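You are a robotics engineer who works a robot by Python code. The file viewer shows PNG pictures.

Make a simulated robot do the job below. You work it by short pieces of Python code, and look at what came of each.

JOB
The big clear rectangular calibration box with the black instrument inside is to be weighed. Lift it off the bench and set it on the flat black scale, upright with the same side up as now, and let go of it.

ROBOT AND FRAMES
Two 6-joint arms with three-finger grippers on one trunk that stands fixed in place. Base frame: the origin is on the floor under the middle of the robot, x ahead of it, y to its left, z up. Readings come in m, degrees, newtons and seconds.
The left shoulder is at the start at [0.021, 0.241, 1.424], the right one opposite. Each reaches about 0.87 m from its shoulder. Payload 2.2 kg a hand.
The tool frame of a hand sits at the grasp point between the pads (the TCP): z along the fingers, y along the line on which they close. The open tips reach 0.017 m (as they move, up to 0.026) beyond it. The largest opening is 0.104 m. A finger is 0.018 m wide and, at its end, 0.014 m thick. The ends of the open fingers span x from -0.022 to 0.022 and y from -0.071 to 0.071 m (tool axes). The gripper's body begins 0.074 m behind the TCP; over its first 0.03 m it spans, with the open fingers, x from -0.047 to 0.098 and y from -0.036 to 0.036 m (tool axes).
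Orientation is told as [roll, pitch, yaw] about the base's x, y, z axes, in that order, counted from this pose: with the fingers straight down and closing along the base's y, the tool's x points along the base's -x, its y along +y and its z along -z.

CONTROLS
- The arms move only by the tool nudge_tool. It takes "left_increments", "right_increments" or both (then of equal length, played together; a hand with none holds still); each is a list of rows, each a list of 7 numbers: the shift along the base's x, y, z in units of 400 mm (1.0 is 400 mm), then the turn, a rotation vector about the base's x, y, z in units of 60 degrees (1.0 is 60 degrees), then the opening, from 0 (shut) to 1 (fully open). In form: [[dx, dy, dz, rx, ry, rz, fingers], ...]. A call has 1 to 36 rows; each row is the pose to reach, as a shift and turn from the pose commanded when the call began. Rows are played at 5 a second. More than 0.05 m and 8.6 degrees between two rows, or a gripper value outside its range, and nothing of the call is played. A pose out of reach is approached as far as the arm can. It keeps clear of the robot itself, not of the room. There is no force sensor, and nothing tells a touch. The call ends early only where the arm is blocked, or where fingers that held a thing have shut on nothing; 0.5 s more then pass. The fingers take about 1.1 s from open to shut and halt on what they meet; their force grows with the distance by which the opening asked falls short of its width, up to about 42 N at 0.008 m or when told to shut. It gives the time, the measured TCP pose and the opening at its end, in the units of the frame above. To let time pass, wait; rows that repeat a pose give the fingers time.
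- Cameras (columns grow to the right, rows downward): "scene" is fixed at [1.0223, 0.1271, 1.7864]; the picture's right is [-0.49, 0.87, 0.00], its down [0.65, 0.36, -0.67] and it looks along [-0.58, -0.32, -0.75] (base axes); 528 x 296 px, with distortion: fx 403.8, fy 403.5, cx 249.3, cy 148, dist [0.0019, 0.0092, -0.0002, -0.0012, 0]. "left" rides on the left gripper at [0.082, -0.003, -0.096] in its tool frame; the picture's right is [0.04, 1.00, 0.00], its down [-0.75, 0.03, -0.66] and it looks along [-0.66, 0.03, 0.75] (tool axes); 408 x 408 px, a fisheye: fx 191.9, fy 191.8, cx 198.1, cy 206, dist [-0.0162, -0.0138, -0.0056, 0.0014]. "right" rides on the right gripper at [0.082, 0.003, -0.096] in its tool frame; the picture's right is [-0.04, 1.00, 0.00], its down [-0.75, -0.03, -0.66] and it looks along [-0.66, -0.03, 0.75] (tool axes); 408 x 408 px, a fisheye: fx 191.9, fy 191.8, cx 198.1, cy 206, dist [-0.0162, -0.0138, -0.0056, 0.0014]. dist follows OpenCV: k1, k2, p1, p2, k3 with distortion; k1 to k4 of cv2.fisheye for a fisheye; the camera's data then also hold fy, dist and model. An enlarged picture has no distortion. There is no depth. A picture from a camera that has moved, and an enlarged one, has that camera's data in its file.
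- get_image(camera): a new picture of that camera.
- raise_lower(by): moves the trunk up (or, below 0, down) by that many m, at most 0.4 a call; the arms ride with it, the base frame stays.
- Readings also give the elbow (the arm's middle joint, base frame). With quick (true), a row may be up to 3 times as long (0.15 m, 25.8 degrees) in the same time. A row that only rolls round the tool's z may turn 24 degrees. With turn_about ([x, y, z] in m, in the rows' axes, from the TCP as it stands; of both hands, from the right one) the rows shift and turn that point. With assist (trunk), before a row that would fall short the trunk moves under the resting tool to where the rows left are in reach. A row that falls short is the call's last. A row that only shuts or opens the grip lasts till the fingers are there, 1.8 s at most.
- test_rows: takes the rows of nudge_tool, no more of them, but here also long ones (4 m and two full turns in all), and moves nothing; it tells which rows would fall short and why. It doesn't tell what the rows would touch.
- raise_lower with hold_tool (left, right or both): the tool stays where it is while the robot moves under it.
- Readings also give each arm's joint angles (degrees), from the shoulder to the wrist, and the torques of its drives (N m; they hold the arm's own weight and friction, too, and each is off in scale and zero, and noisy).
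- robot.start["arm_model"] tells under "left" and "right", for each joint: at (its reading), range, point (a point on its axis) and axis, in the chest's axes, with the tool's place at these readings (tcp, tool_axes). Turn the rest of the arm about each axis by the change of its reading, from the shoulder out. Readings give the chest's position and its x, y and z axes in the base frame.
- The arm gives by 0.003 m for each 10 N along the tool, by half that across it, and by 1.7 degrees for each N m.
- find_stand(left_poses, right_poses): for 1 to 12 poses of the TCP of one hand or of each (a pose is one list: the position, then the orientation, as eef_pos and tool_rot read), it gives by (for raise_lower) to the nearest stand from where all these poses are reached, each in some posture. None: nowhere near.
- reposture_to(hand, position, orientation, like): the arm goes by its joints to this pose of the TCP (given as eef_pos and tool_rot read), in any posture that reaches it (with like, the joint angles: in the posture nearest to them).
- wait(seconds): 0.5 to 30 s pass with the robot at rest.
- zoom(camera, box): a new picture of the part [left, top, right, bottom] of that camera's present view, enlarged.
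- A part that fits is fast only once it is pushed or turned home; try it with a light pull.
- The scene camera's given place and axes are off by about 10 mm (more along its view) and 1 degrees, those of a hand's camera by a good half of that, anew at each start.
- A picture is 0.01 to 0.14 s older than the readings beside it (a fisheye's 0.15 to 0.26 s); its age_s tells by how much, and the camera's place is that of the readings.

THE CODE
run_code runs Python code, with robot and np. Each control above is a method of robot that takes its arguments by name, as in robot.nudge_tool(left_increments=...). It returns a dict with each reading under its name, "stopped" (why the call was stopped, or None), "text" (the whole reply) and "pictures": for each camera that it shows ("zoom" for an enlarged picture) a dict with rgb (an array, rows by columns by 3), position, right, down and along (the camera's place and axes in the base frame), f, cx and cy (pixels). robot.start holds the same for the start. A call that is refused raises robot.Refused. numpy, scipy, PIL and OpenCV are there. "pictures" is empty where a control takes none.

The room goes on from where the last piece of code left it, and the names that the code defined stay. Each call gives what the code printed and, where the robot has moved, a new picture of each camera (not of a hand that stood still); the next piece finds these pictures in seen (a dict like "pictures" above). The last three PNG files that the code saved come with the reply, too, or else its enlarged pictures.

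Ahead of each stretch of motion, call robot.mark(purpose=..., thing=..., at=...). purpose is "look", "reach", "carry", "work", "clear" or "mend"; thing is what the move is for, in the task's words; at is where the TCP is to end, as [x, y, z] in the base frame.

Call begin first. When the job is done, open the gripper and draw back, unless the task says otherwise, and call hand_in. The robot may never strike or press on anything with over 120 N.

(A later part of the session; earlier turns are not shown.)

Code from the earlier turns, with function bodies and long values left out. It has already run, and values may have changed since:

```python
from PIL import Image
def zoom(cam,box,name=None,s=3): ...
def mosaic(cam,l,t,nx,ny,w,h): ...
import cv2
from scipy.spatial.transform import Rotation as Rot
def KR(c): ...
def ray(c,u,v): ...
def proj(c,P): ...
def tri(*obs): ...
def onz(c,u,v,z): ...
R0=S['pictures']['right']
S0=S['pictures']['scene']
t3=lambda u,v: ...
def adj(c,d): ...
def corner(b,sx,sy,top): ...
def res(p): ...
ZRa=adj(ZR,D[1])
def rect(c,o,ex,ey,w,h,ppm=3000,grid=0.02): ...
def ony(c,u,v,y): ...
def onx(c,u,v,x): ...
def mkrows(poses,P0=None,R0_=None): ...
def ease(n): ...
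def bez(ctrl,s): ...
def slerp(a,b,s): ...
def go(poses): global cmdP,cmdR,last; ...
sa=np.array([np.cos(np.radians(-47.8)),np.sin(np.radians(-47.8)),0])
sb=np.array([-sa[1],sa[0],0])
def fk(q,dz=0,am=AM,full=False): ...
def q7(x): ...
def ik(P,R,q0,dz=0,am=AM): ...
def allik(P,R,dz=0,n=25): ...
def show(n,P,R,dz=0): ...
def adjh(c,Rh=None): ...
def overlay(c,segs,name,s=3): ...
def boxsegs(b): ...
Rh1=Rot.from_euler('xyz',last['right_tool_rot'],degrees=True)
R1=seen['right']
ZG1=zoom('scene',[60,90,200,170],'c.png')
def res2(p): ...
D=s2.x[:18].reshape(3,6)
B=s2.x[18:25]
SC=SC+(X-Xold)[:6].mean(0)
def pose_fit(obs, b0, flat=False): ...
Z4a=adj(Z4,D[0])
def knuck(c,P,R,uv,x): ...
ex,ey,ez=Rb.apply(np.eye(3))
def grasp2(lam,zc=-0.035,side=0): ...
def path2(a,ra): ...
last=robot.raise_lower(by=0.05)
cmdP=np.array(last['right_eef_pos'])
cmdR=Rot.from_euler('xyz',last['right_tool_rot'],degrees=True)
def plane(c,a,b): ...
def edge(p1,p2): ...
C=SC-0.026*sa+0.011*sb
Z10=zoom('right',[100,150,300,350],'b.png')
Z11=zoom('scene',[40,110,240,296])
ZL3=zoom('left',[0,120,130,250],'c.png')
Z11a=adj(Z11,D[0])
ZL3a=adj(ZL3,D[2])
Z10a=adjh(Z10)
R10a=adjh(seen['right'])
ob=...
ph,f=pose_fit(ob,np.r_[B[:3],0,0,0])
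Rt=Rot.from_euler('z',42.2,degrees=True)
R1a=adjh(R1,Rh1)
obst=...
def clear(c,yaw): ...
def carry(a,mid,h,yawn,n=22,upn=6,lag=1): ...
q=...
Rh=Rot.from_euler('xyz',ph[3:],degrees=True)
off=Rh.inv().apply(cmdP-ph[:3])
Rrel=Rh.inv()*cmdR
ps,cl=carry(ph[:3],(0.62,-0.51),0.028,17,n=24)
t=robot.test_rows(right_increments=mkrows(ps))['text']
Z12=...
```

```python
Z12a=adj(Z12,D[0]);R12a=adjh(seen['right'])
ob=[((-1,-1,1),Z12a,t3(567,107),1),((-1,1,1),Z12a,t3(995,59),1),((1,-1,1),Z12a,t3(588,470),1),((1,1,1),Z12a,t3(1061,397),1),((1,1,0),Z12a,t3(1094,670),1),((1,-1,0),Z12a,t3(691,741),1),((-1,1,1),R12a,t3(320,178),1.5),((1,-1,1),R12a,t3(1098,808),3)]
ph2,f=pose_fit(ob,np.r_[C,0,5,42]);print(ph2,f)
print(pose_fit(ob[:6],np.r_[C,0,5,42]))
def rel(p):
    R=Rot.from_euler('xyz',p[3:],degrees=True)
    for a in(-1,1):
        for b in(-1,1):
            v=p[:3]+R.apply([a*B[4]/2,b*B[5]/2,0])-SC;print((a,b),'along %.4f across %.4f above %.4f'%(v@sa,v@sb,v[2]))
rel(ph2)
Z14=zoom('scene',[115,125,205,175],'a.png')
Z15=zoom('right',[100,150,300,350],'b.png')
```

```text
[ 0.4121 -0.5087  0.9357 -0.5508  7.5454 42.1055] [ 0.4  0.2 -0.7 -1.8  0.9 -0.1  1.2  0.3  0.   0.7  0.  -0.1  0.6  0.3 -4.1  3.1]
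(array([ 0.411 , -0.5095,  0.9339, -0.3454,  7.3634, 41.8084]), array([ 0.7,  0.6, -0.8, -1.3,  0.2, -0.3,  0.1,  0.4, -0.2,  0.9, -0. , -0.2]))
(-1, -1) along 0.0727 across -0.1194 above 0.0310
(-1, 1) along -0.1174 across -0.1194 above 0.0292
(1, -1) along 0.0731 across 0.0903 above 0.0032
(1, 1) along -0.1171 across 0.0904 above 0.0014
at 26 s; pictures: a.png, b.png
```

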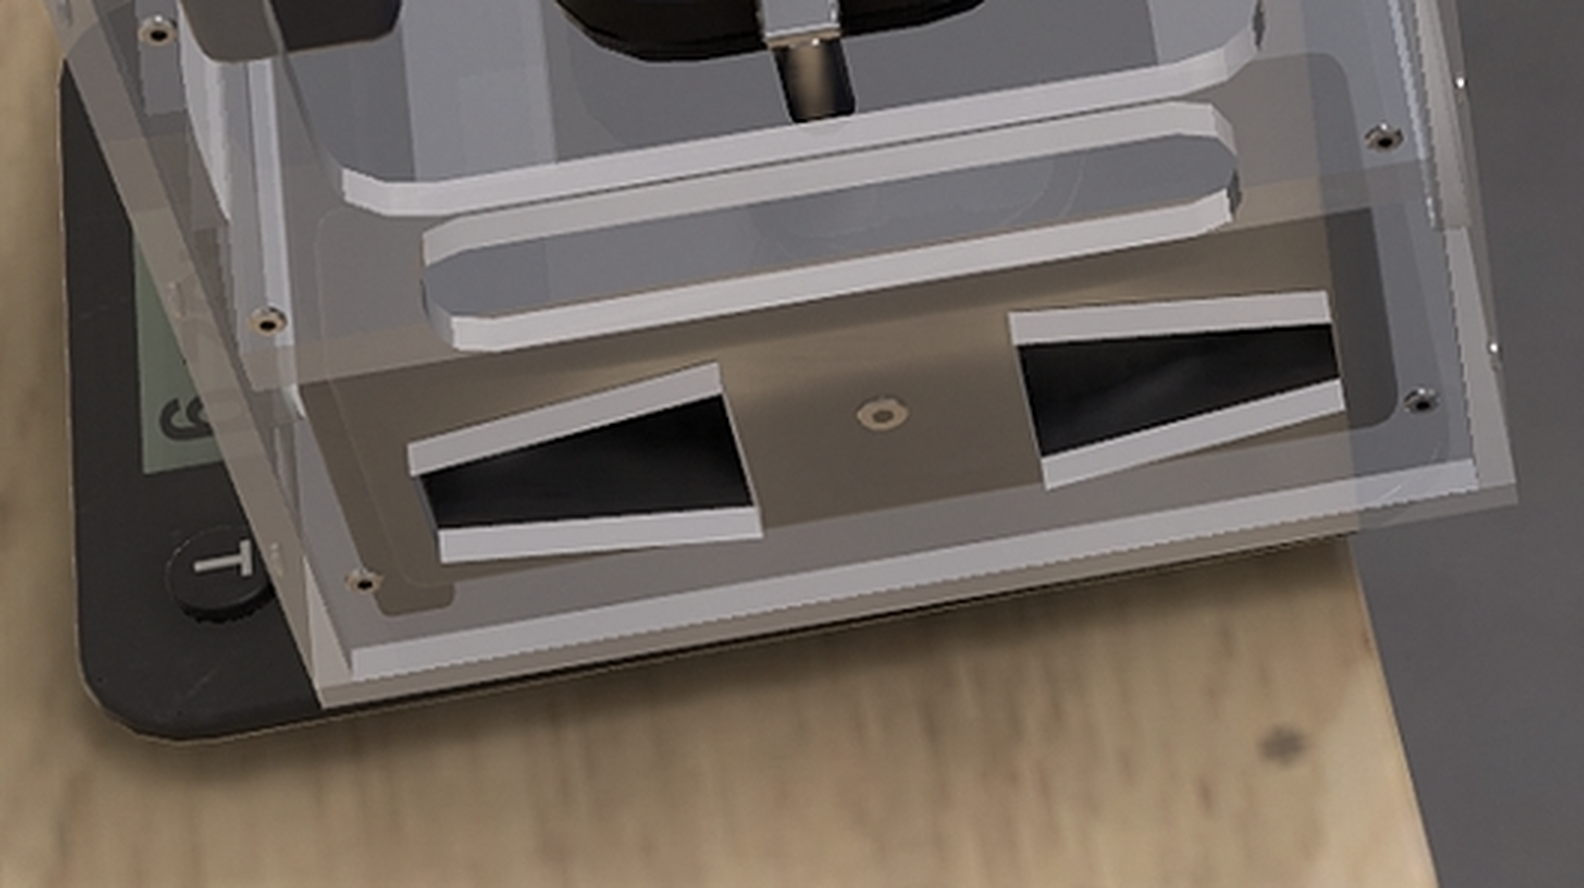

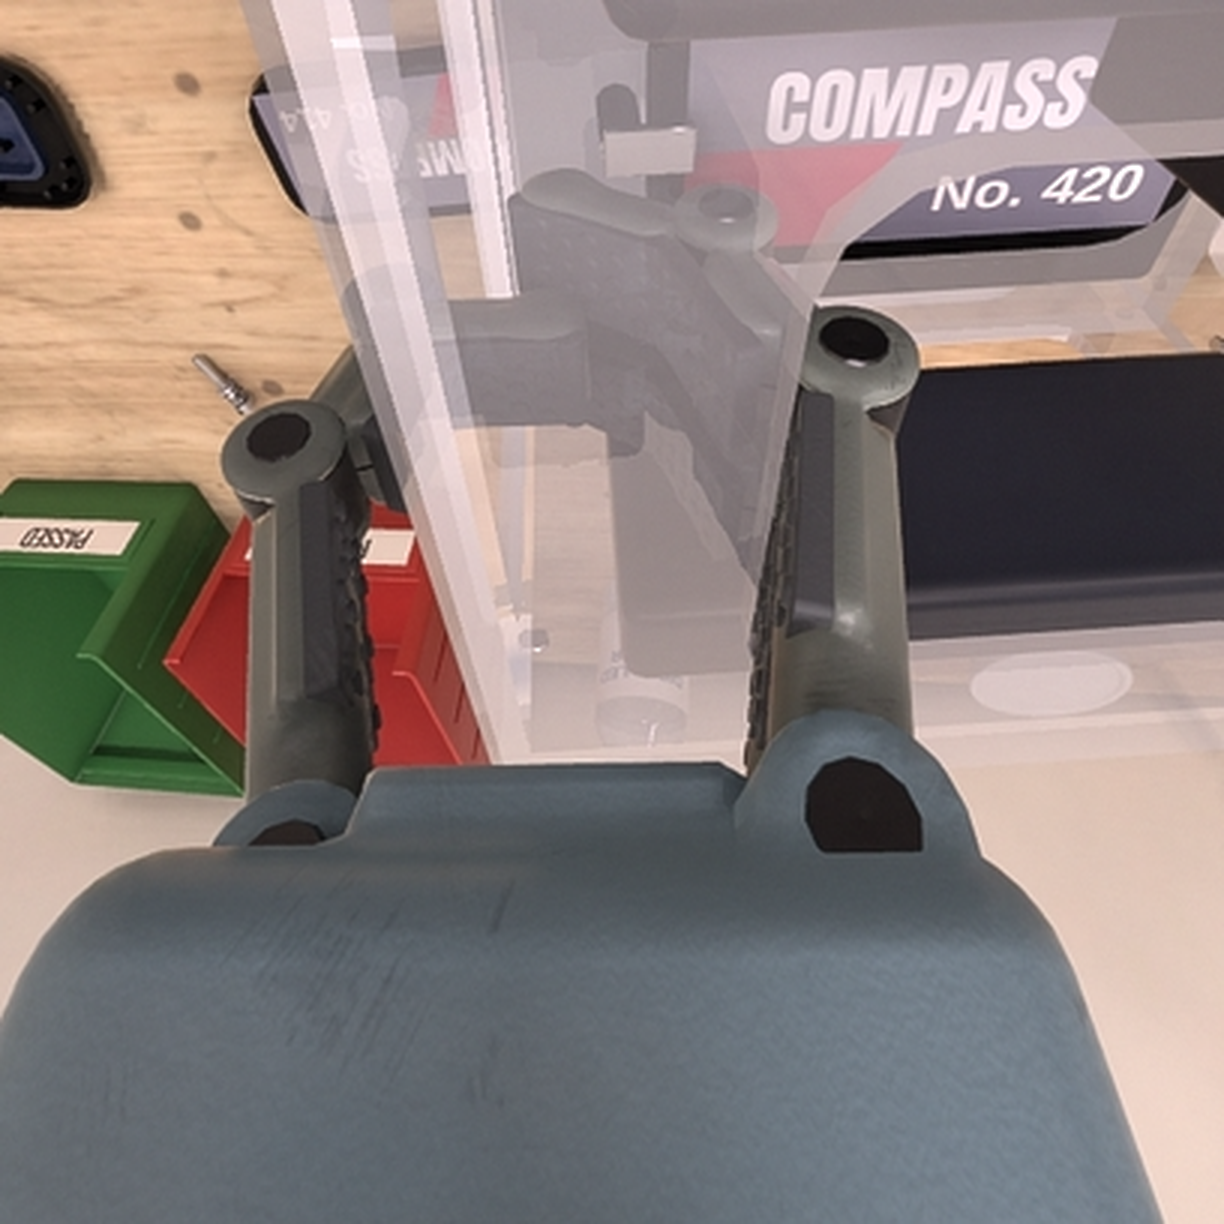

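```python
Z14a=adj(Z14,D[0]);ZG1a=adj(ZG1,D[0])
for n,a,b in [('T foot',(194,565),(748,742)),('display corner',(144,474),(716,684))]:
    v=onz(Z14a,*t3(*a),SC[2])-SC;w=onz(ZG1a,*t3(*b),SC[2])-SC;print(n,'now',v@sa,v@sb,'before',w@sa,w@sb)
v=onz(Z14a,*t3(280,580),SC[2])-SC;print('key inner edge',v@sa)
Pn=np.array(last['right_eef_pos']);Rn=Rot.from_euler('xyz',last['right_tool_rot'],degrees=True)
Rh2=Rot.from_euler('xyz',ph2[3:],degrees=True)
off2=Rh2.inv().apply(Pn-ph2[:3]);Rrel2=Rh2.inv()*Rn;print(off2,Rrel2.as_euler('xyz',degrees=True))
C2=SC-0.028*sa+0.011*sb
Pf=C2+Rt.apply(off2)-[0,0,0.001];Rf=Rt*Rrel2
print(Pf,Rf.as_euler('xyz',degrees=True),(Pf-cmdP)@np.array([sa,sb,ez]).T)
E=lambda x:(1-np.cos(np.pi*np.clip(x,0,1)))/2
n=12;ps=[];ay=Rt.apply([0,1,0])
for i in range(1,n+1):
    s=E(i/7);d=E((i-4)/8)
    p=cmdP+(Pf-cmdP)*[s,s,d]+sb*0.008*(s-d)
    ps.append((p,slerp(cmdR,Rf,s),0.0))
q=np.array(last['right_joint angles'])
for p,r_,g in ps:
    q,e=ik(p,r_,q,0.05);print(p,q.round(0),round(e,4))
print(robot.test_rows(right_increments=mkrows(ps))['text'])
```

```text
T foot now 0.09134945044574269 0.05264559907671035 before 0.09124678791707615 0.05242880002928458
display corner now 0.09860604715509813 0.030847766011695168 before 0.09862241640641799 0.030358804327087163
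key inner edge 0.07804071571674788
[-0.0843  0.0006  0.1612] [  1.8422   0.4917 -90.316 ]
[ 0.3642 -0.5434  1.0797] [  1.8422   0.4917 -48.116 ] [-0.0041  0.0034 -0.0258]
[ 0.3647 -0.5482  1.1055] [  3.  60.   0.  95.  57. -99.  52.] 0.0
[ 0.3655 -0.5467  1.1055] [  3.  60.   0.  95.  59. -98.  52.] 0.0
[ 0.3666 -0.5445  1.1055] [  2.  61.   0.  96.  60. -96.  53.] 0.0
[ 0.3679 -0.5422  1.1055] [  1.  62.   0.  96.  62. -94.  53.] 0.0
[ 0.3688 -0.5402  1.1045] [  0.  63.   0.  96.  63. -92.  53.] 0.0
[ 0.369  -0.5393  1.1017] [ -1.  63.   0.  96.  64. -91.  53.] 0.0
[ 0.3683 -0.5397  1.0976] [ -1.  63.   0.  96.  64. -90.  53.] 0.0
[ 0.3671 -0.5407  1.0926] [ -2.  63.   0.  95.  64. -89.  53.] 0.0
[ 0.366  -0.5417  1.0877] [ -2.  62.   0.  95.  64. -89.  52.] 0.0
[ 0.365  -0.5426  1.0835] [ -2.  62.   0.  94.  63. -89.  52.] 0.0
[ 0.3644 -0.5432  1.0807] [ -2.  62.   0.  94.  63. -88.  52.] 0.0
[ 0.3642 -0.5434  1.0797] [ -2.  62.   0.  94.  63. -88.  52.] 0.0
every row is in reach
at 26 s; pictures: scene
```

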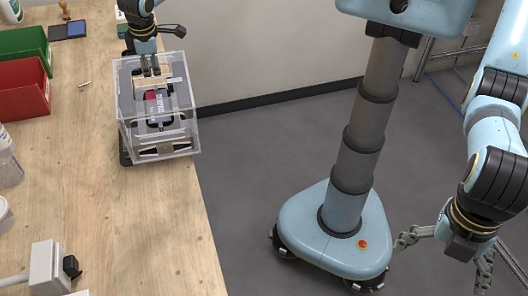

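```python
ps=[]
for i in range(1,n+1):
    s=E(i/7);d=E((i-4)/8)
    ps.append((cmdP+(Pf-cmdP)*[s,s,d]+sb*0.008*(s-d)+ez*0.004*(E(i/3)-d),slerp(cmdR,Rf,s),0.0))
robot.mark(purpose='carry',thing='calibration box',at=Pf.tolist())
r=go(ps)
Bl=B.copy();Bl[:3]=C2;Bl[3]=np.radians(42.2)
Z16=zoom('scene',[60,40,240,190]);overlay(adj(Z16,D[0]),boxsegs(Bl),'a.png')
Z17=zoom('scene',[115,125,205,175],'b.png')
overlay(adjh(robot.get_image(camera='right')['pictures']['right']),boxsegs(Bl),'c.png')
```

```text
stopped None cmd [ 0.3642 -0.5434  1.0797] [  1.8422   0.4917 -48.116 ]
time_s 28.5
right_eef_pos [0.3646, -0.5436, 1.0819]
right_tool_rot [1.3, 0.2, -48.4]
right_width 0.0252
right_joint angles [-2.7, 62.1, 0.0, 95.1, 62.9, -88.6, 52.8]
right_joint torques [7.99, 11.58, 0.27, 1.93, 0.38, -0.17, 0.01]
right_elbow [0.0431, -0.546, 1.3168]
right joints allow a turn about the tool's z of [120.0, -220.0]
at 29 s; pictures: scene, right, a.png, b.png, c.png
```

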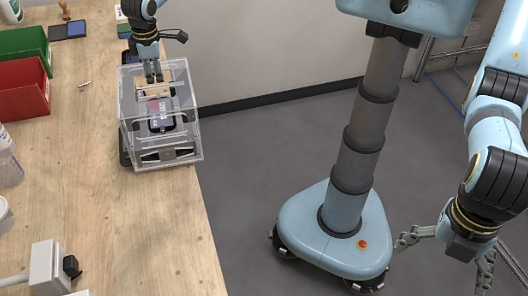

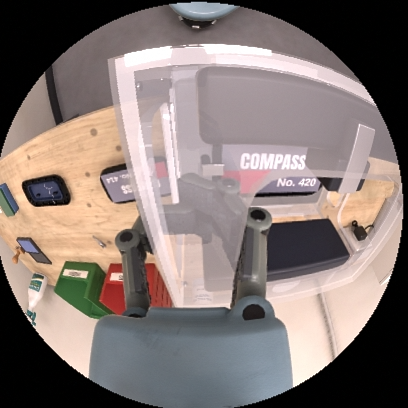

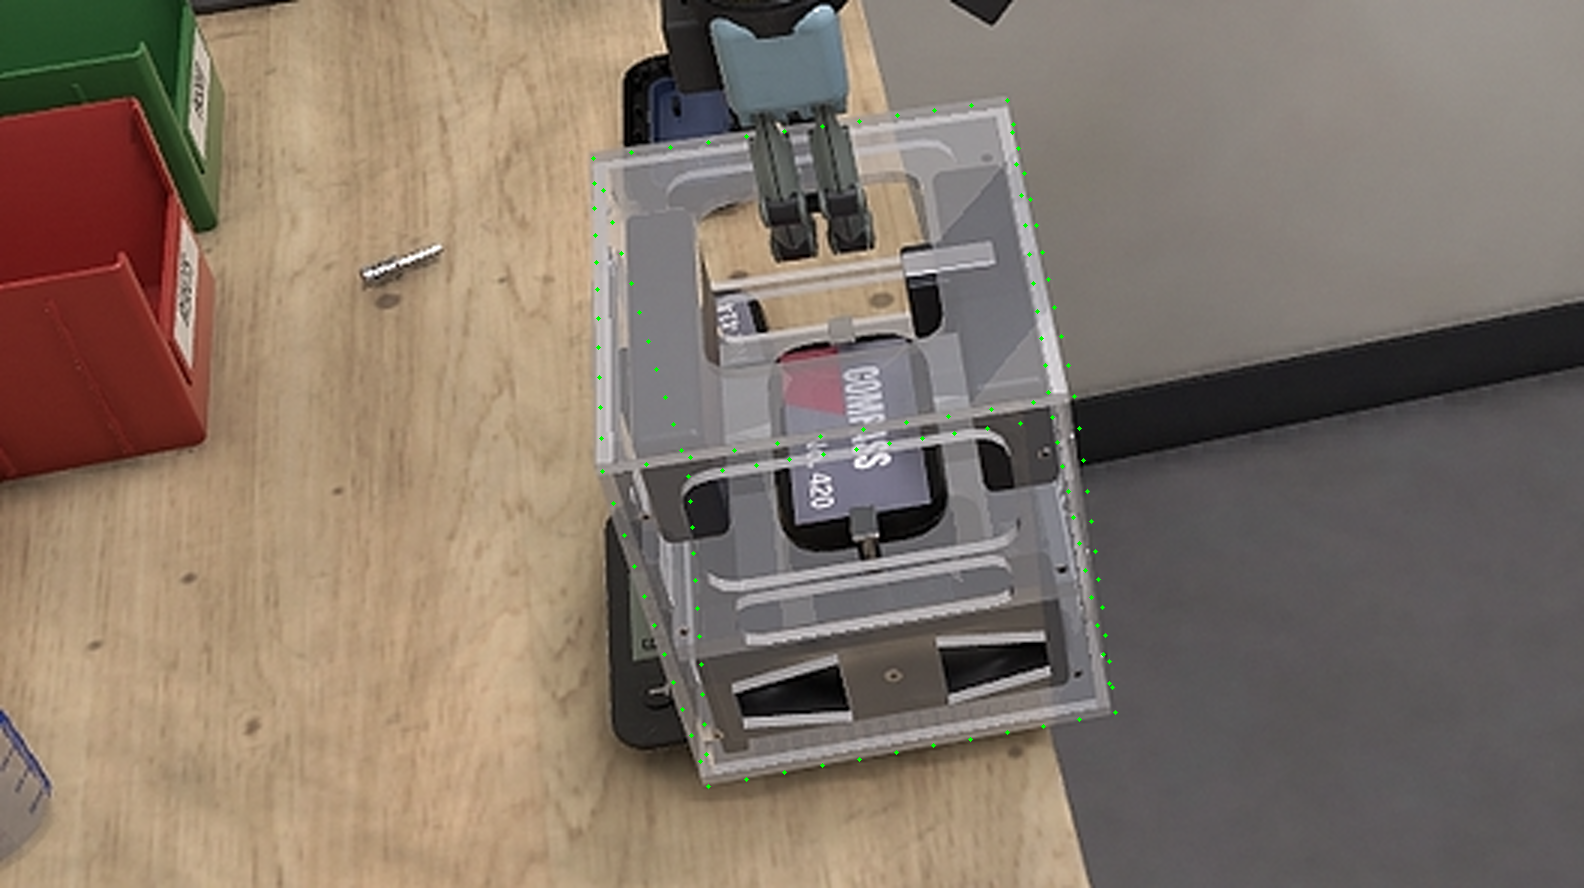

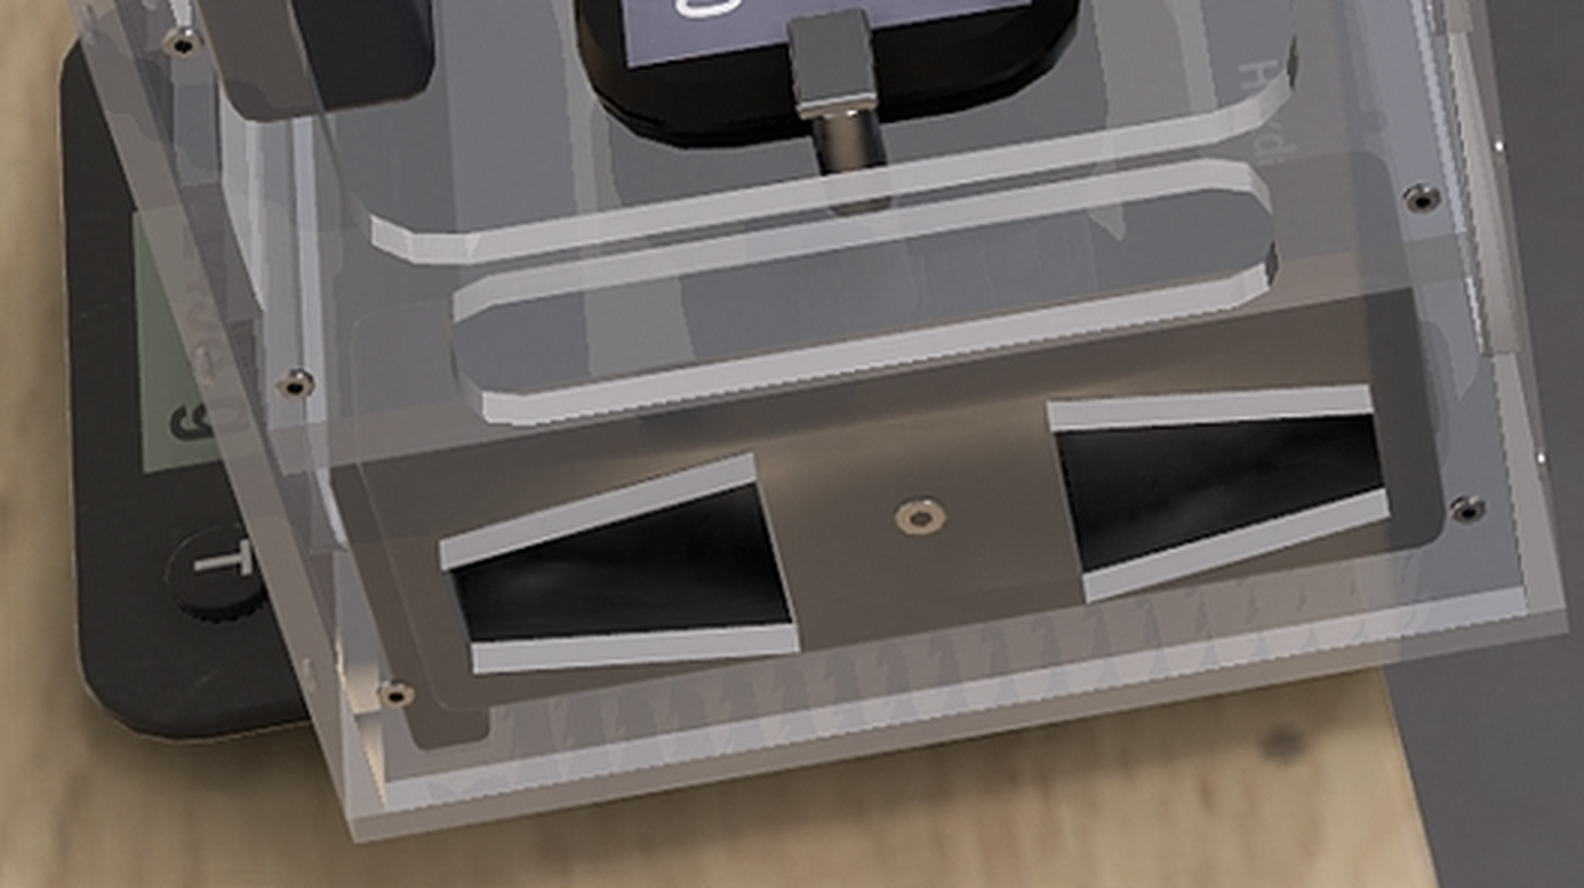

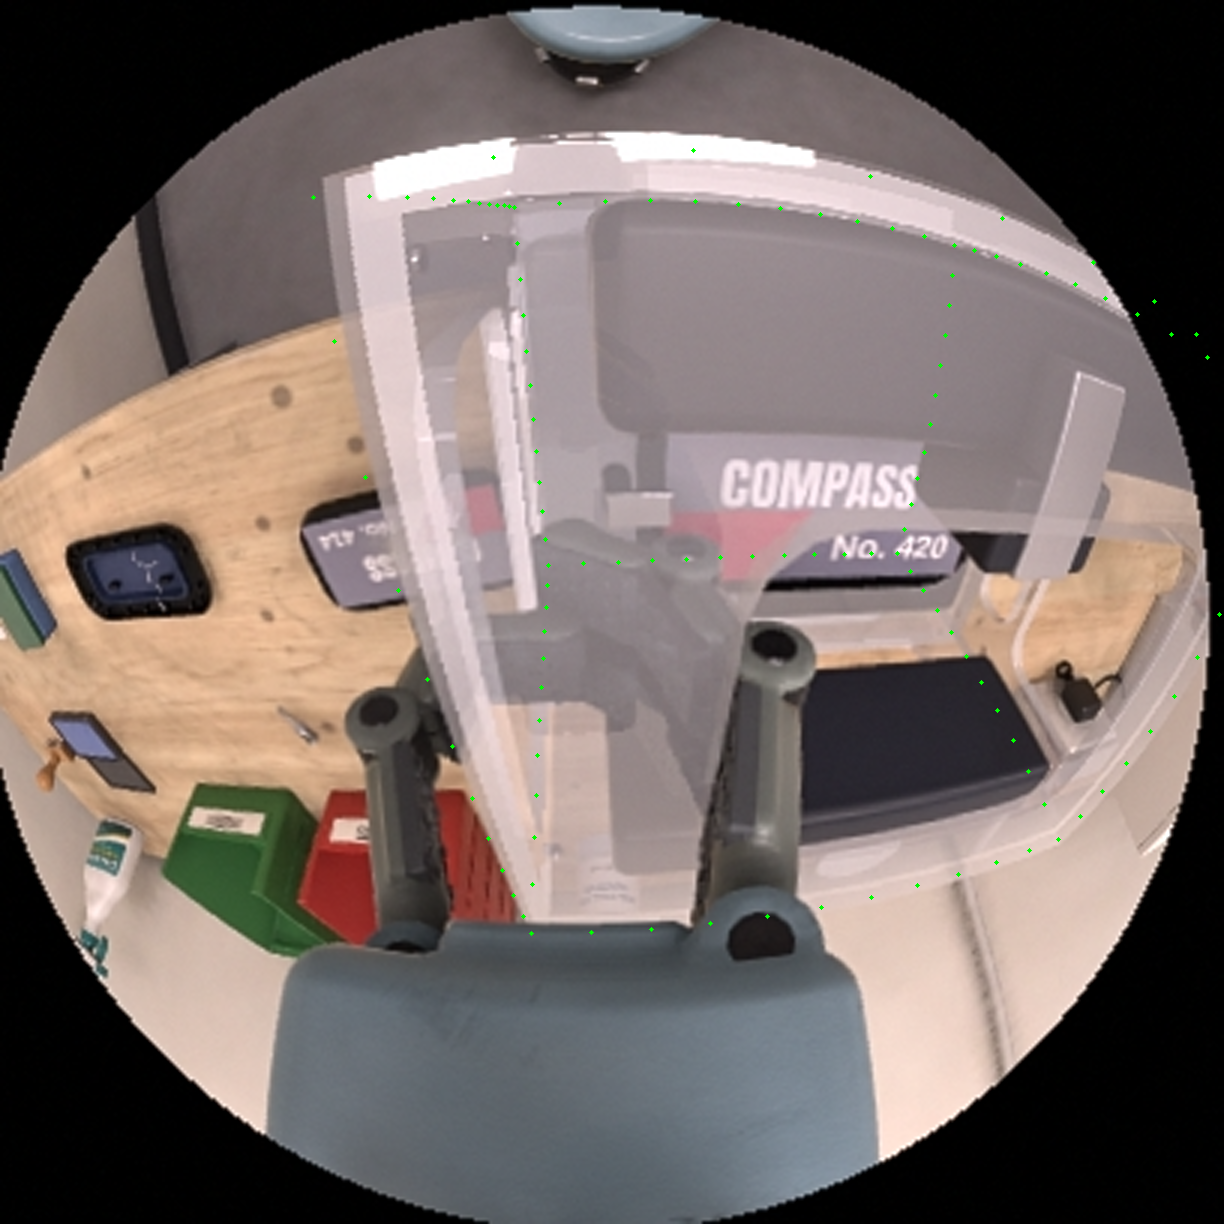

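```python
Z16a=adj(Z16,D[0]);R16a=adjh(seen['right'])
ob=[((-1,-1,1),Z16a,t3(590,153),1),((-1,1,1),Z16a,t3(1008,97),1),((1,-1,1),Z16a,t3(595,470),1),((1,1,1),Z16a,t3(1071,396),1),((1,1,0),Z16a,t3(1111,714),1),((1,-1,0),Z16a,t3(703,786),1),((-1,1,1),R16a,t3(323,178),1.5)]
ph3,f=pose_fit(ob,np.r_[C,0,0,42]);print(ph3,f);rel(ph3)
Pd=Pf-ez*0.003-sb*0.001
robot.mark(purpose='carry',thing='calibration box',at=Pd.tolist())
go([(Pf+(Pd-Pf)*0.6,Rf,0.0),(Pd,Rf,0.0)])
Pu=Pd+ez*0.13
robot.mark(purpose='clear',thing='calibration box',at=Pu.tolist())
go([(Pd,Rf,0.8)])
Z18=zoom('scene',[60,40,240,190]);overlay(adj(Z18,D[0]),boxsegs(Bl),'a.png')
Z19=zoom('scene',[115,125,175,170],'b.png')
Z20=zoom('right',[100,150,300,350],'c.png')
```

```text
[ 0.4282 -0.4867  0.9227  0.0467  0.3037 41.5105] [ 0.9 -0.3  0.3 -0.   0.3 -0.5 -0.1  0.2  0.5 -0.3  0.2 -1.   0.7  0.9]
(-1, -1) along 0.0661 across -0.0948 above 0.0037
(-1, 1) along -0.1240 across -0.0925 above 0.0039
(1, -1) along 0.0687 across 0.1168 above 0.0026
(1, 1) along -0.1215 across 0.1191 above 0.0027
stopped None cmd [ 0.3634 -0.544   1.0767] [  1.8422   0.4917 -48.116 ]
time_s 29.0
right_eef_pos [0.3646, -0.5436, 1.0819]
right_tool_rot [1.3, 0.2, -48.4]
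right_width 0.0252
right_joint angles [-2.6, 62.0, 0.0, 94.9, 62.8, -88.7, 52.6]
right_joint torques [6.35, 9.33, 0.4, 0.41, 0.56, -0.5, -0.02]
right_elbow [0.042, -0.542, 1.3125]
right joints allow a turn about the tool's z of [120.0, -220.0]
stopped None cmd [ 0.3634 -0.544   1.0767] [  1.8422   0.4917 -48.116 ]
time_s 30.1
right_eef_pos [0.3641, -0.5431, 1.0778]
right_tool_rot [2.1, 0.4, -48.3]
right_width 0.0839
right_joint angles [-3.4, 62.1, 0.0, 94.4, 63.4, -87.3, 52.1]
right_joint torques [8.93, 11.12, 0.32, 1.26, 0.16, 0.0, 0.04]
right_elbow [0.0421, -0.5465, 1.3126]
right joints allow a turn about the tool's z of [120.0, -220.0]
at 30 s; pictures: scene, right, a.png, b.png, c.png
```

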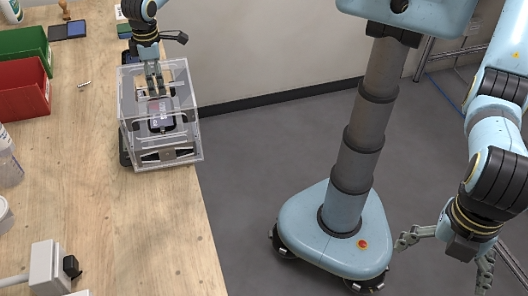

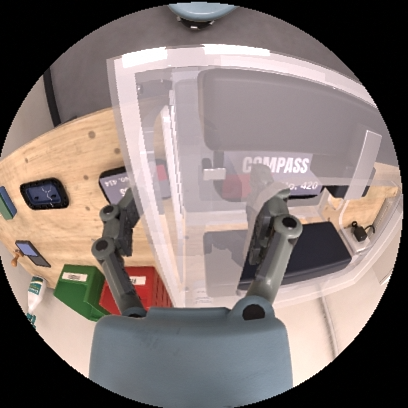

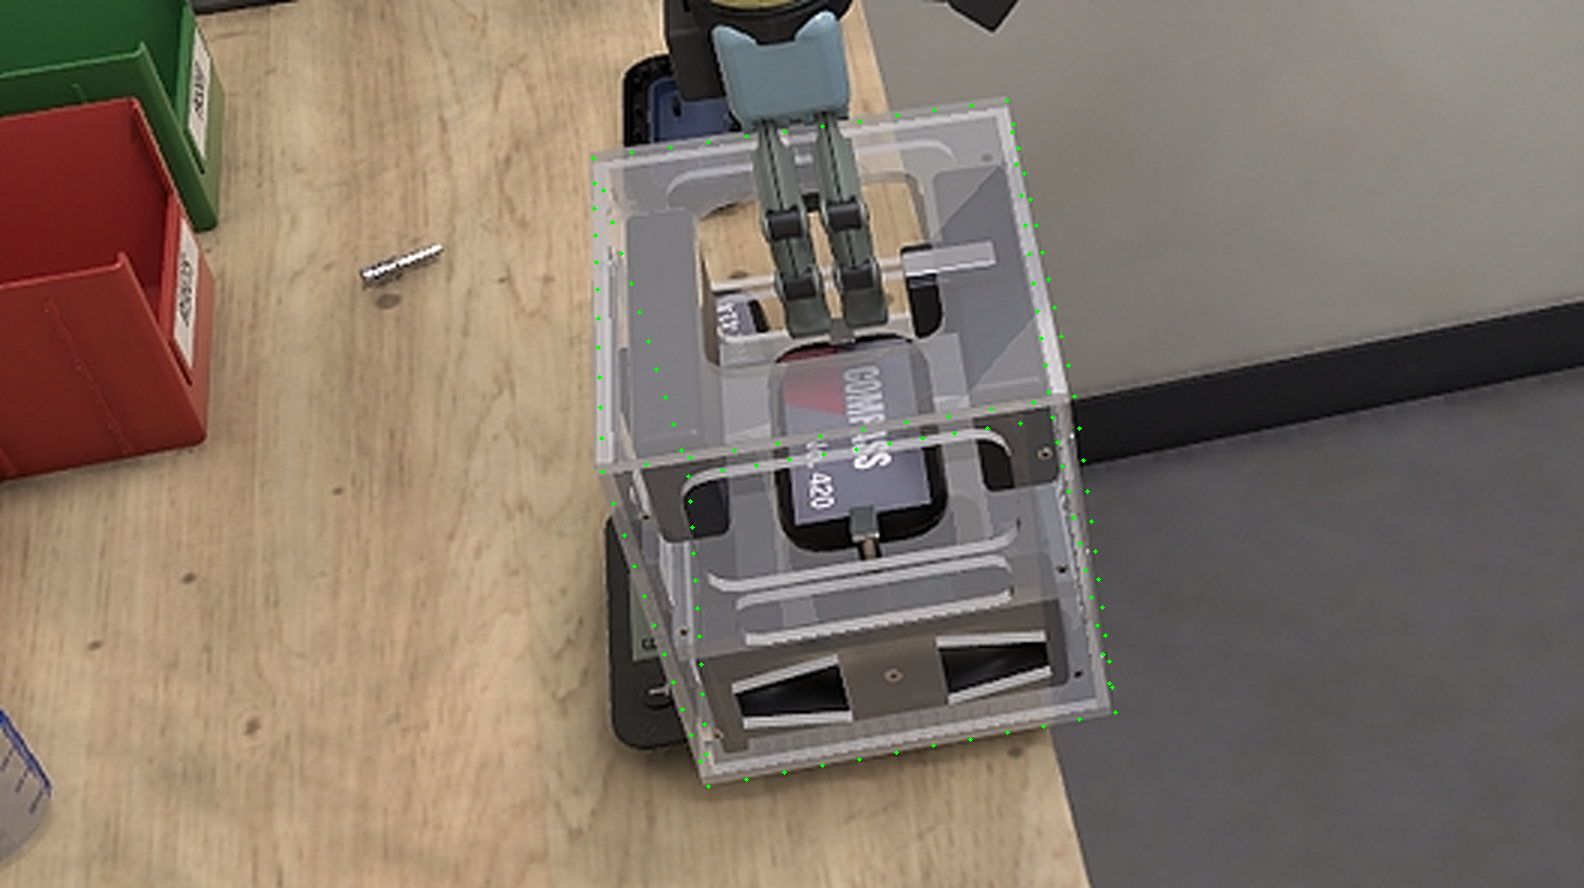

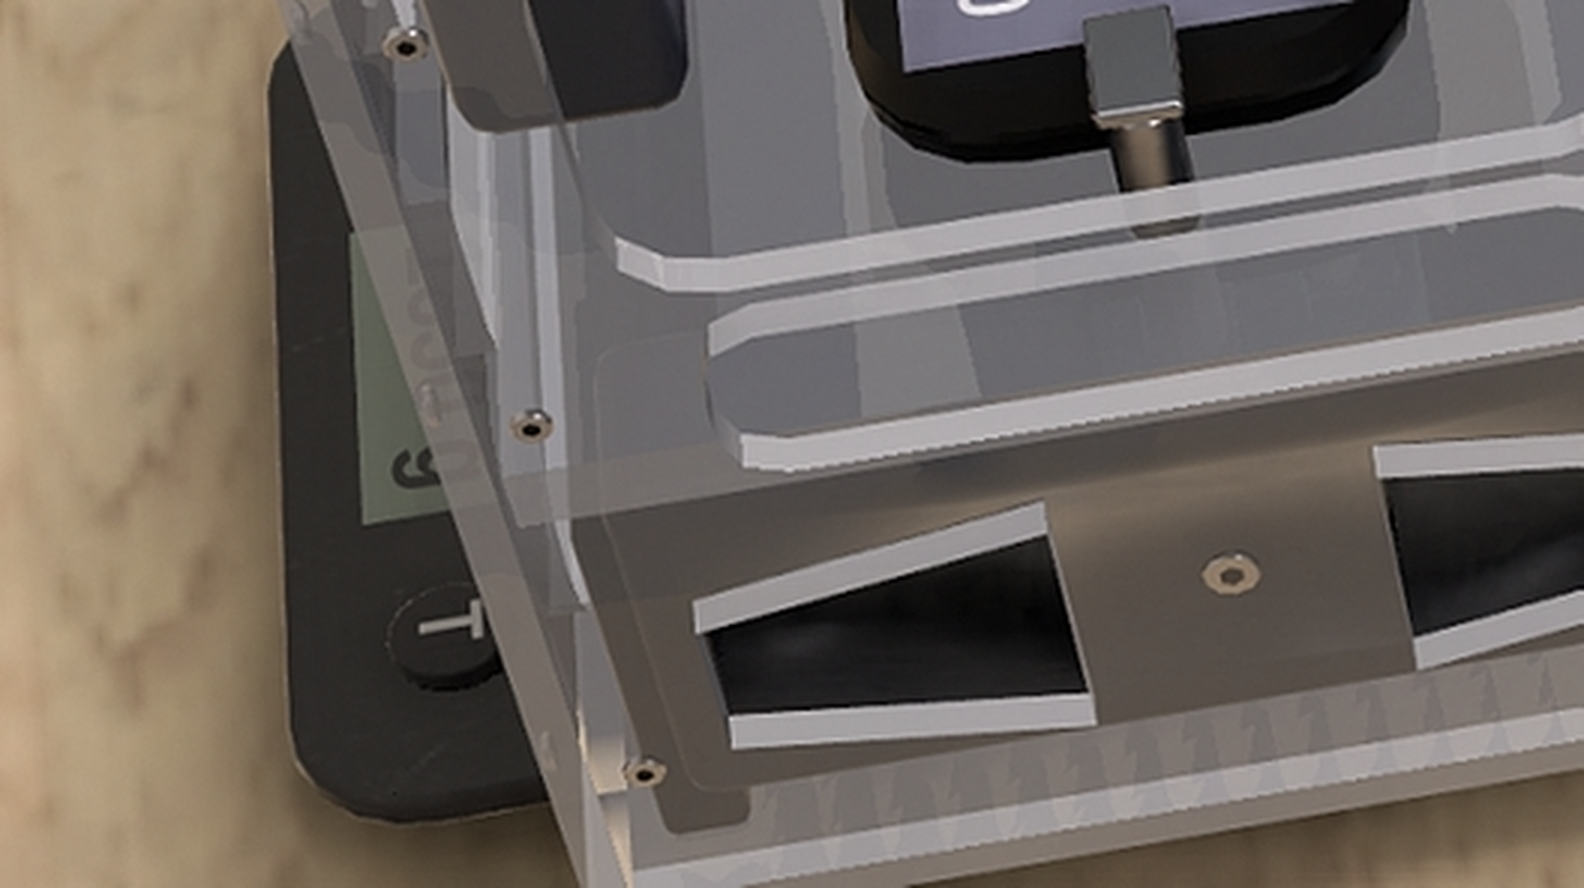

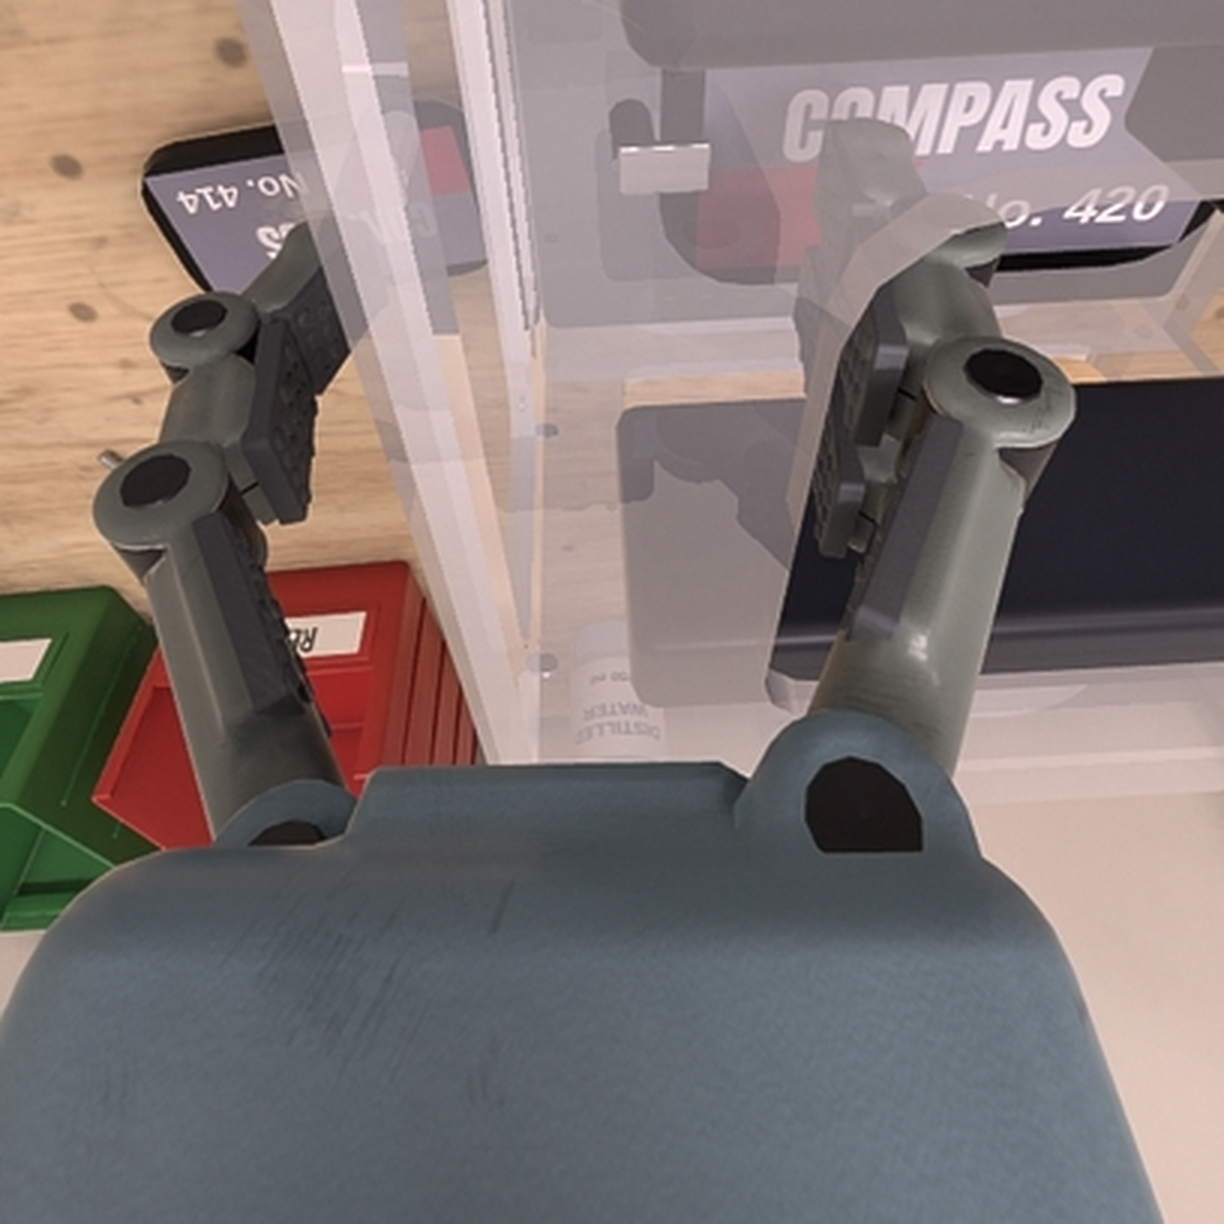

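```python
Pu=Pd+ez*0.16
ps=[(Pd+(Pu-Pd)*s,Rf,min(1.0,0.86+0.02*i)) for i,s in enumerate(ease(11))]
t=robot.test_rows(right_increments=mkrows(ps))['text'];print(t)
if 'every row is in reach' in t:
    robot.mark(purpose='clear',thing='calibration box',at=Pu.tolist())
    go(ps)
    Z21=zoom('scene',[60,40,240,190]);overlay(adj(Z21,D[0]),boxsegs(Bl),'a.png')
    Z22=adj(zoom('scene',[90,120,178,169]),D[0])
    im=rect(Z22,SC+sa*0.06-sb*0.05,sb,sa,0.14,0.055,ppm=9000).astype(float)
    Image.fromarray(np.clip((im-55)*3.2,0,255).astype(np.uint8)).save('b.png')
    Z23=zoom('right',[110,70,210,170],'c.png')
```

```text
right hand would fall short: row 8, 9, 10, 11 (row 8: the arm can't take that pose from this posture; short by 0.017 m and 0.0 degrees; the last pose is in reach with the trunk moved by 0.05 m; with assist the robot looks for a place from which the rows are in reach)
at 30 s; pictures: scene
```

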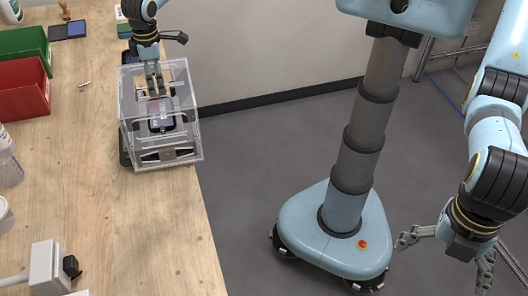

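```python
ok=None
for dx,dy,dzz in [(-0.02,0.06,0.15),(0,0.06,0.15),(0,0.09,0.15),(0,0.08,0.135),(0,0.05,0.12)]:
    ps=[]
    for i in range(1,15):
        h=E((i-7)/7);ps.append((Pd+[dx*h,dy*h,dzz*E(i/12)],Rf,min(1.0,0.85+0.018*i)))
    t=robot.test_rows(right_increments=mkrows(ps))['text'];print(dx,dy,dzz,t)
    if 'every row is in reach' in t:
        q=np.array(last['right_joint angles']);qs=[]
        for p,r_,g in ps: q,e=ik(p,r_,q,0.05);qs.append(q)
        print('max joint 2',max(x[1] for x in qs))
        if max(x[1] for x in qs)<82: ok=ps;break
if ok:
    robot.mark(purpose='clear',thing='calibration box',at=ok[-1][0].tolist())
    go(ok)
    Z21=zoom('scene',[60,40,240,190]);overlay(adj(Z21,D[0]),boxsegs(Bl),'a.png')
    Z22=adj(zoom('scene',[90,120,178,169]),D[0])
    im=rect(Z22,SC+sa*0.06-sb*0.05,sb,sa,0.14,0.055,ppm=9000).astype(float)
    Image.fromarray(np.clip((im-55)*3.2,0,255).astype(np.uint8)).save('b.png')
    Z23=zoom('right',[110,70,250,210],'c.png')
```

```text
-0.02 0.06 0.15 right hand would fall short: row 9, 10, 11, 12, 13, 14 (row 9: the arm can't take that pose from this posture; short by 0.018 m and 0.0 degrees; the last pose is in reach with the trunk moved by -0.15 m; with assist the robot looks for a place from which the rows are in reach)
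0 0.06 0.15 every row is in reach
max joint 2 103.0868195107075
0 0.09 0.15 every row is in reach
max joint 2 111.67974667411575
0 0.08 0.135 every row is in reach
max joint 2 83.52480802658103
0 0.05 0.12 every row is in reach
max joint 2 81.44712215868635
stopped None cmd [ 0.3634 -0.494   1.1967] [  1.8422   0.4917 -48.116 ]
time_s 33.1
right_eef_pos [0.3628, -0.494, 1.198]
right_tool_rot [2.0, 0.4, -48.3]
right_width 0.1028
right_joint angles [-0.7, 76.9, 0.0, 109.6, 78.6, -92.0, 67.5]
right_joint torques [9.72, 11.28, 0.17, 0.02, 0.03, 0.04, 0.05]
right_elbow [0.0489, -0.5758, 1.397]
right joints allow a turn about the tool's z of [100.0, -240.0]
at 33 s; pictures: scene, right, a.png, b.png, c.png
```

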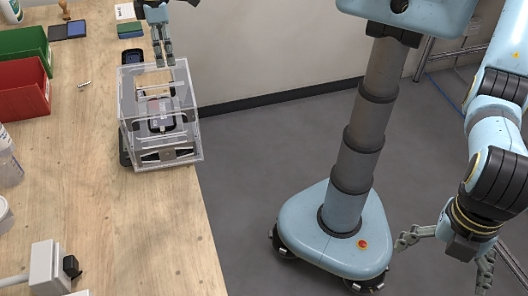

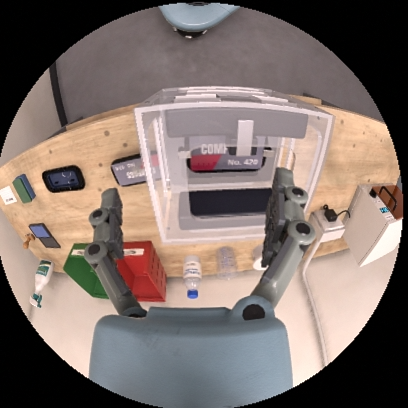

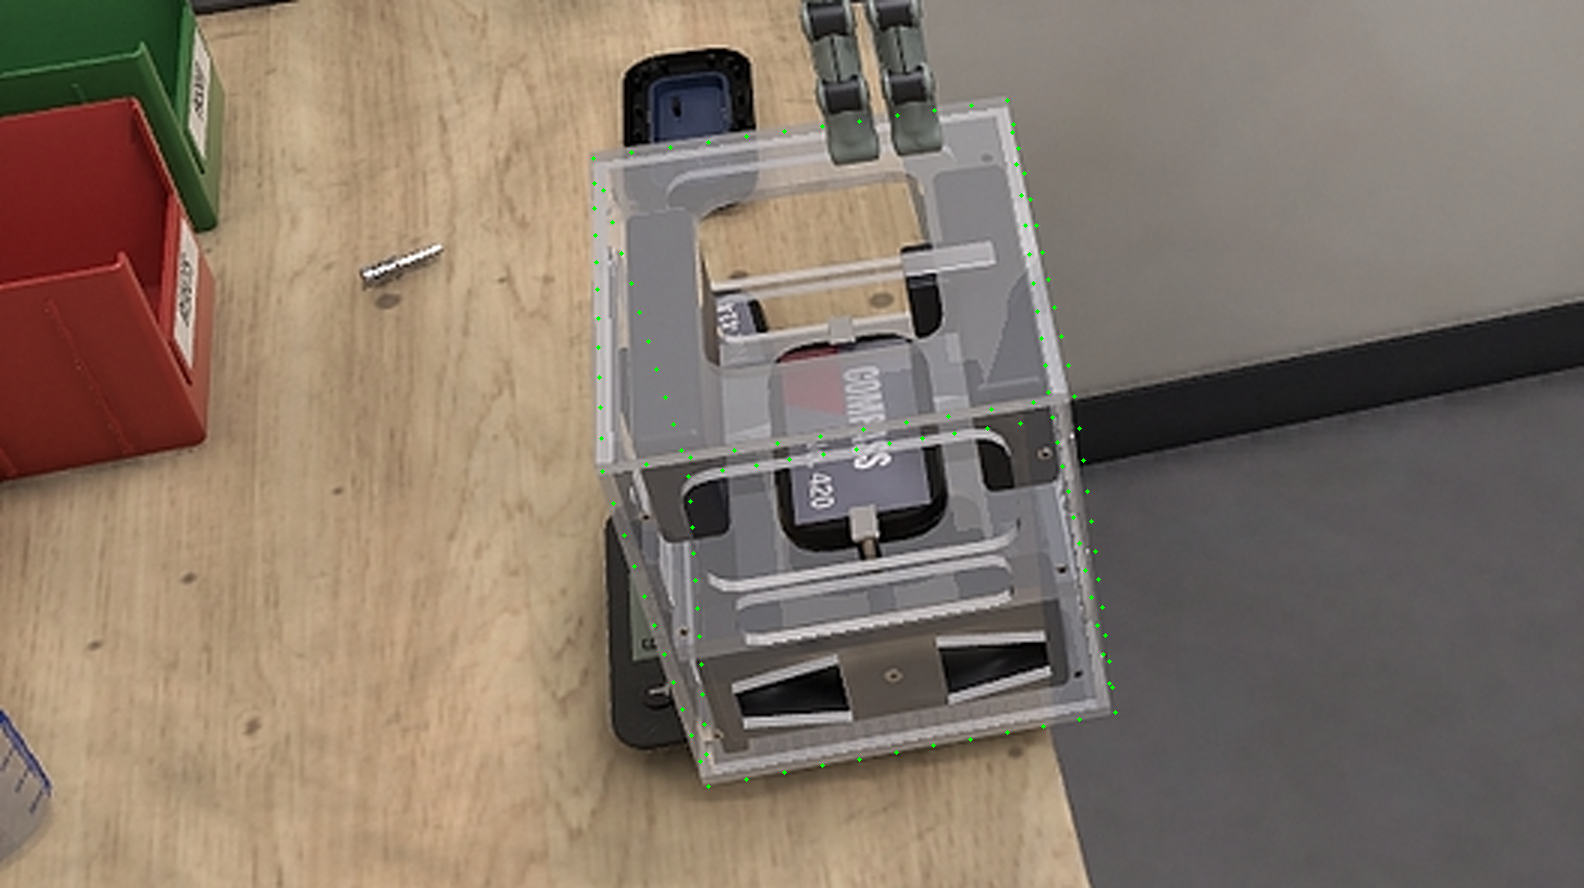

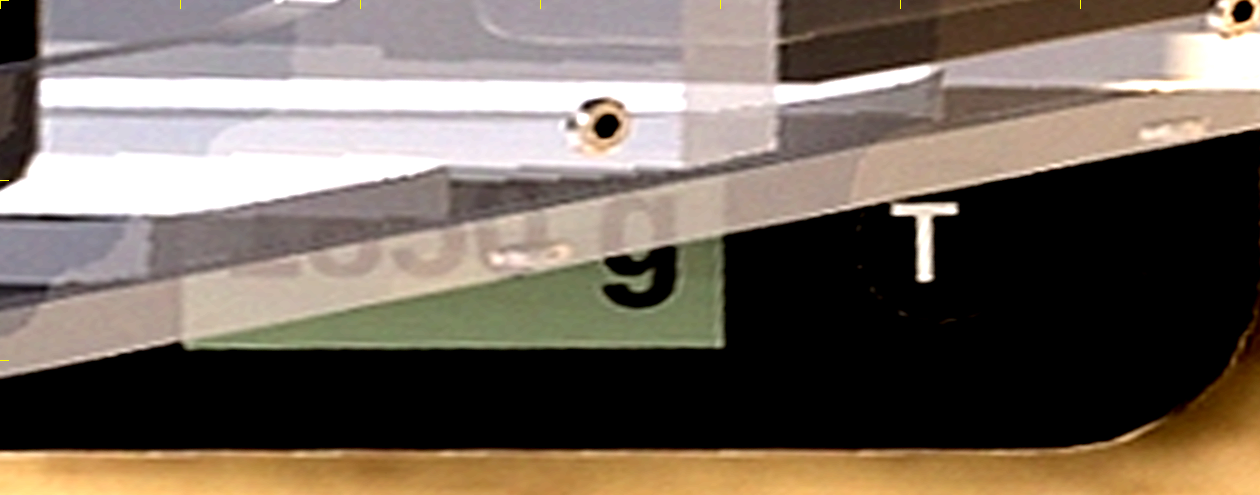

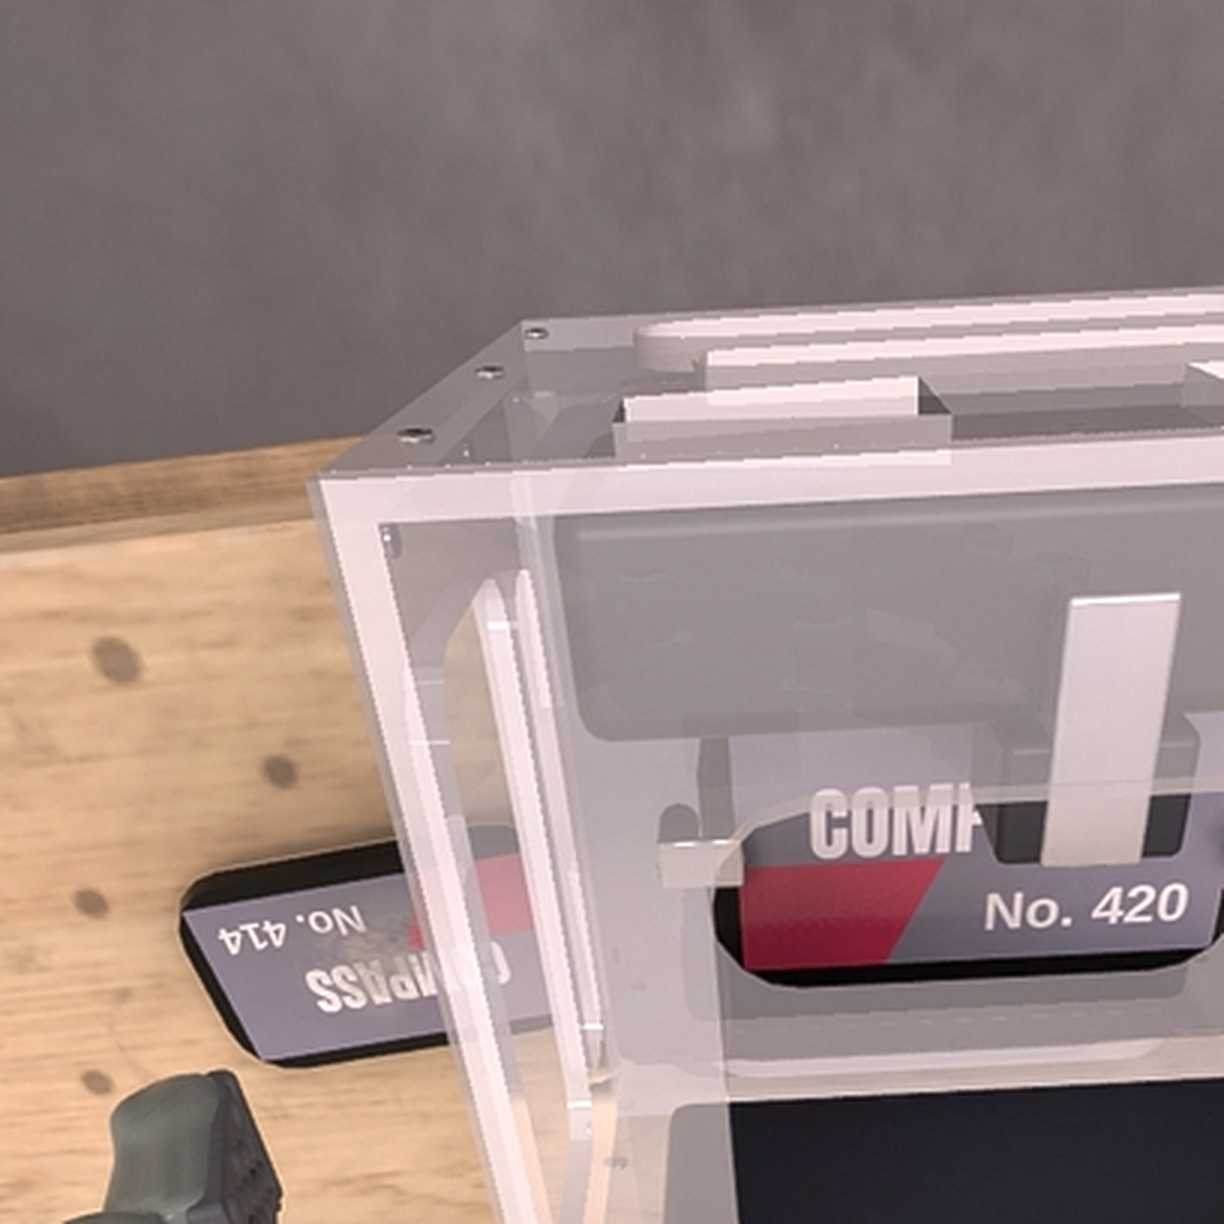

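```python
a_=rect(adj(R0,D[1]),SC-sb*0.26-sa*0.14+ez*0.003,sb,sa,0.22,0.28,ppm=3000)
b_=rect(adjh(Z23),SC-sb*0.26-sa*0.14+ez*0.003,sb,sa,0.22,0.28,ppm=3000)
for im in(a_,b_): cv2.line(im,(int((0.26-0.0948)*3000),50),(int((0.26-0.0948)*3000),620),(0,255,0),1)
Image.fromarray(np.hstack([a_,b_])).save('a.png')
now=robot.get_image(camera='scene')['pictures']['scene']['rgb']
Image.fromarray(np.hstack([S0['rgb'][:,:250],now[:,:250]])).resize((1500,888),Image.LANCZOS).save('b.png')
```

```text
at 33 s; pictures: a.png, b.png
```

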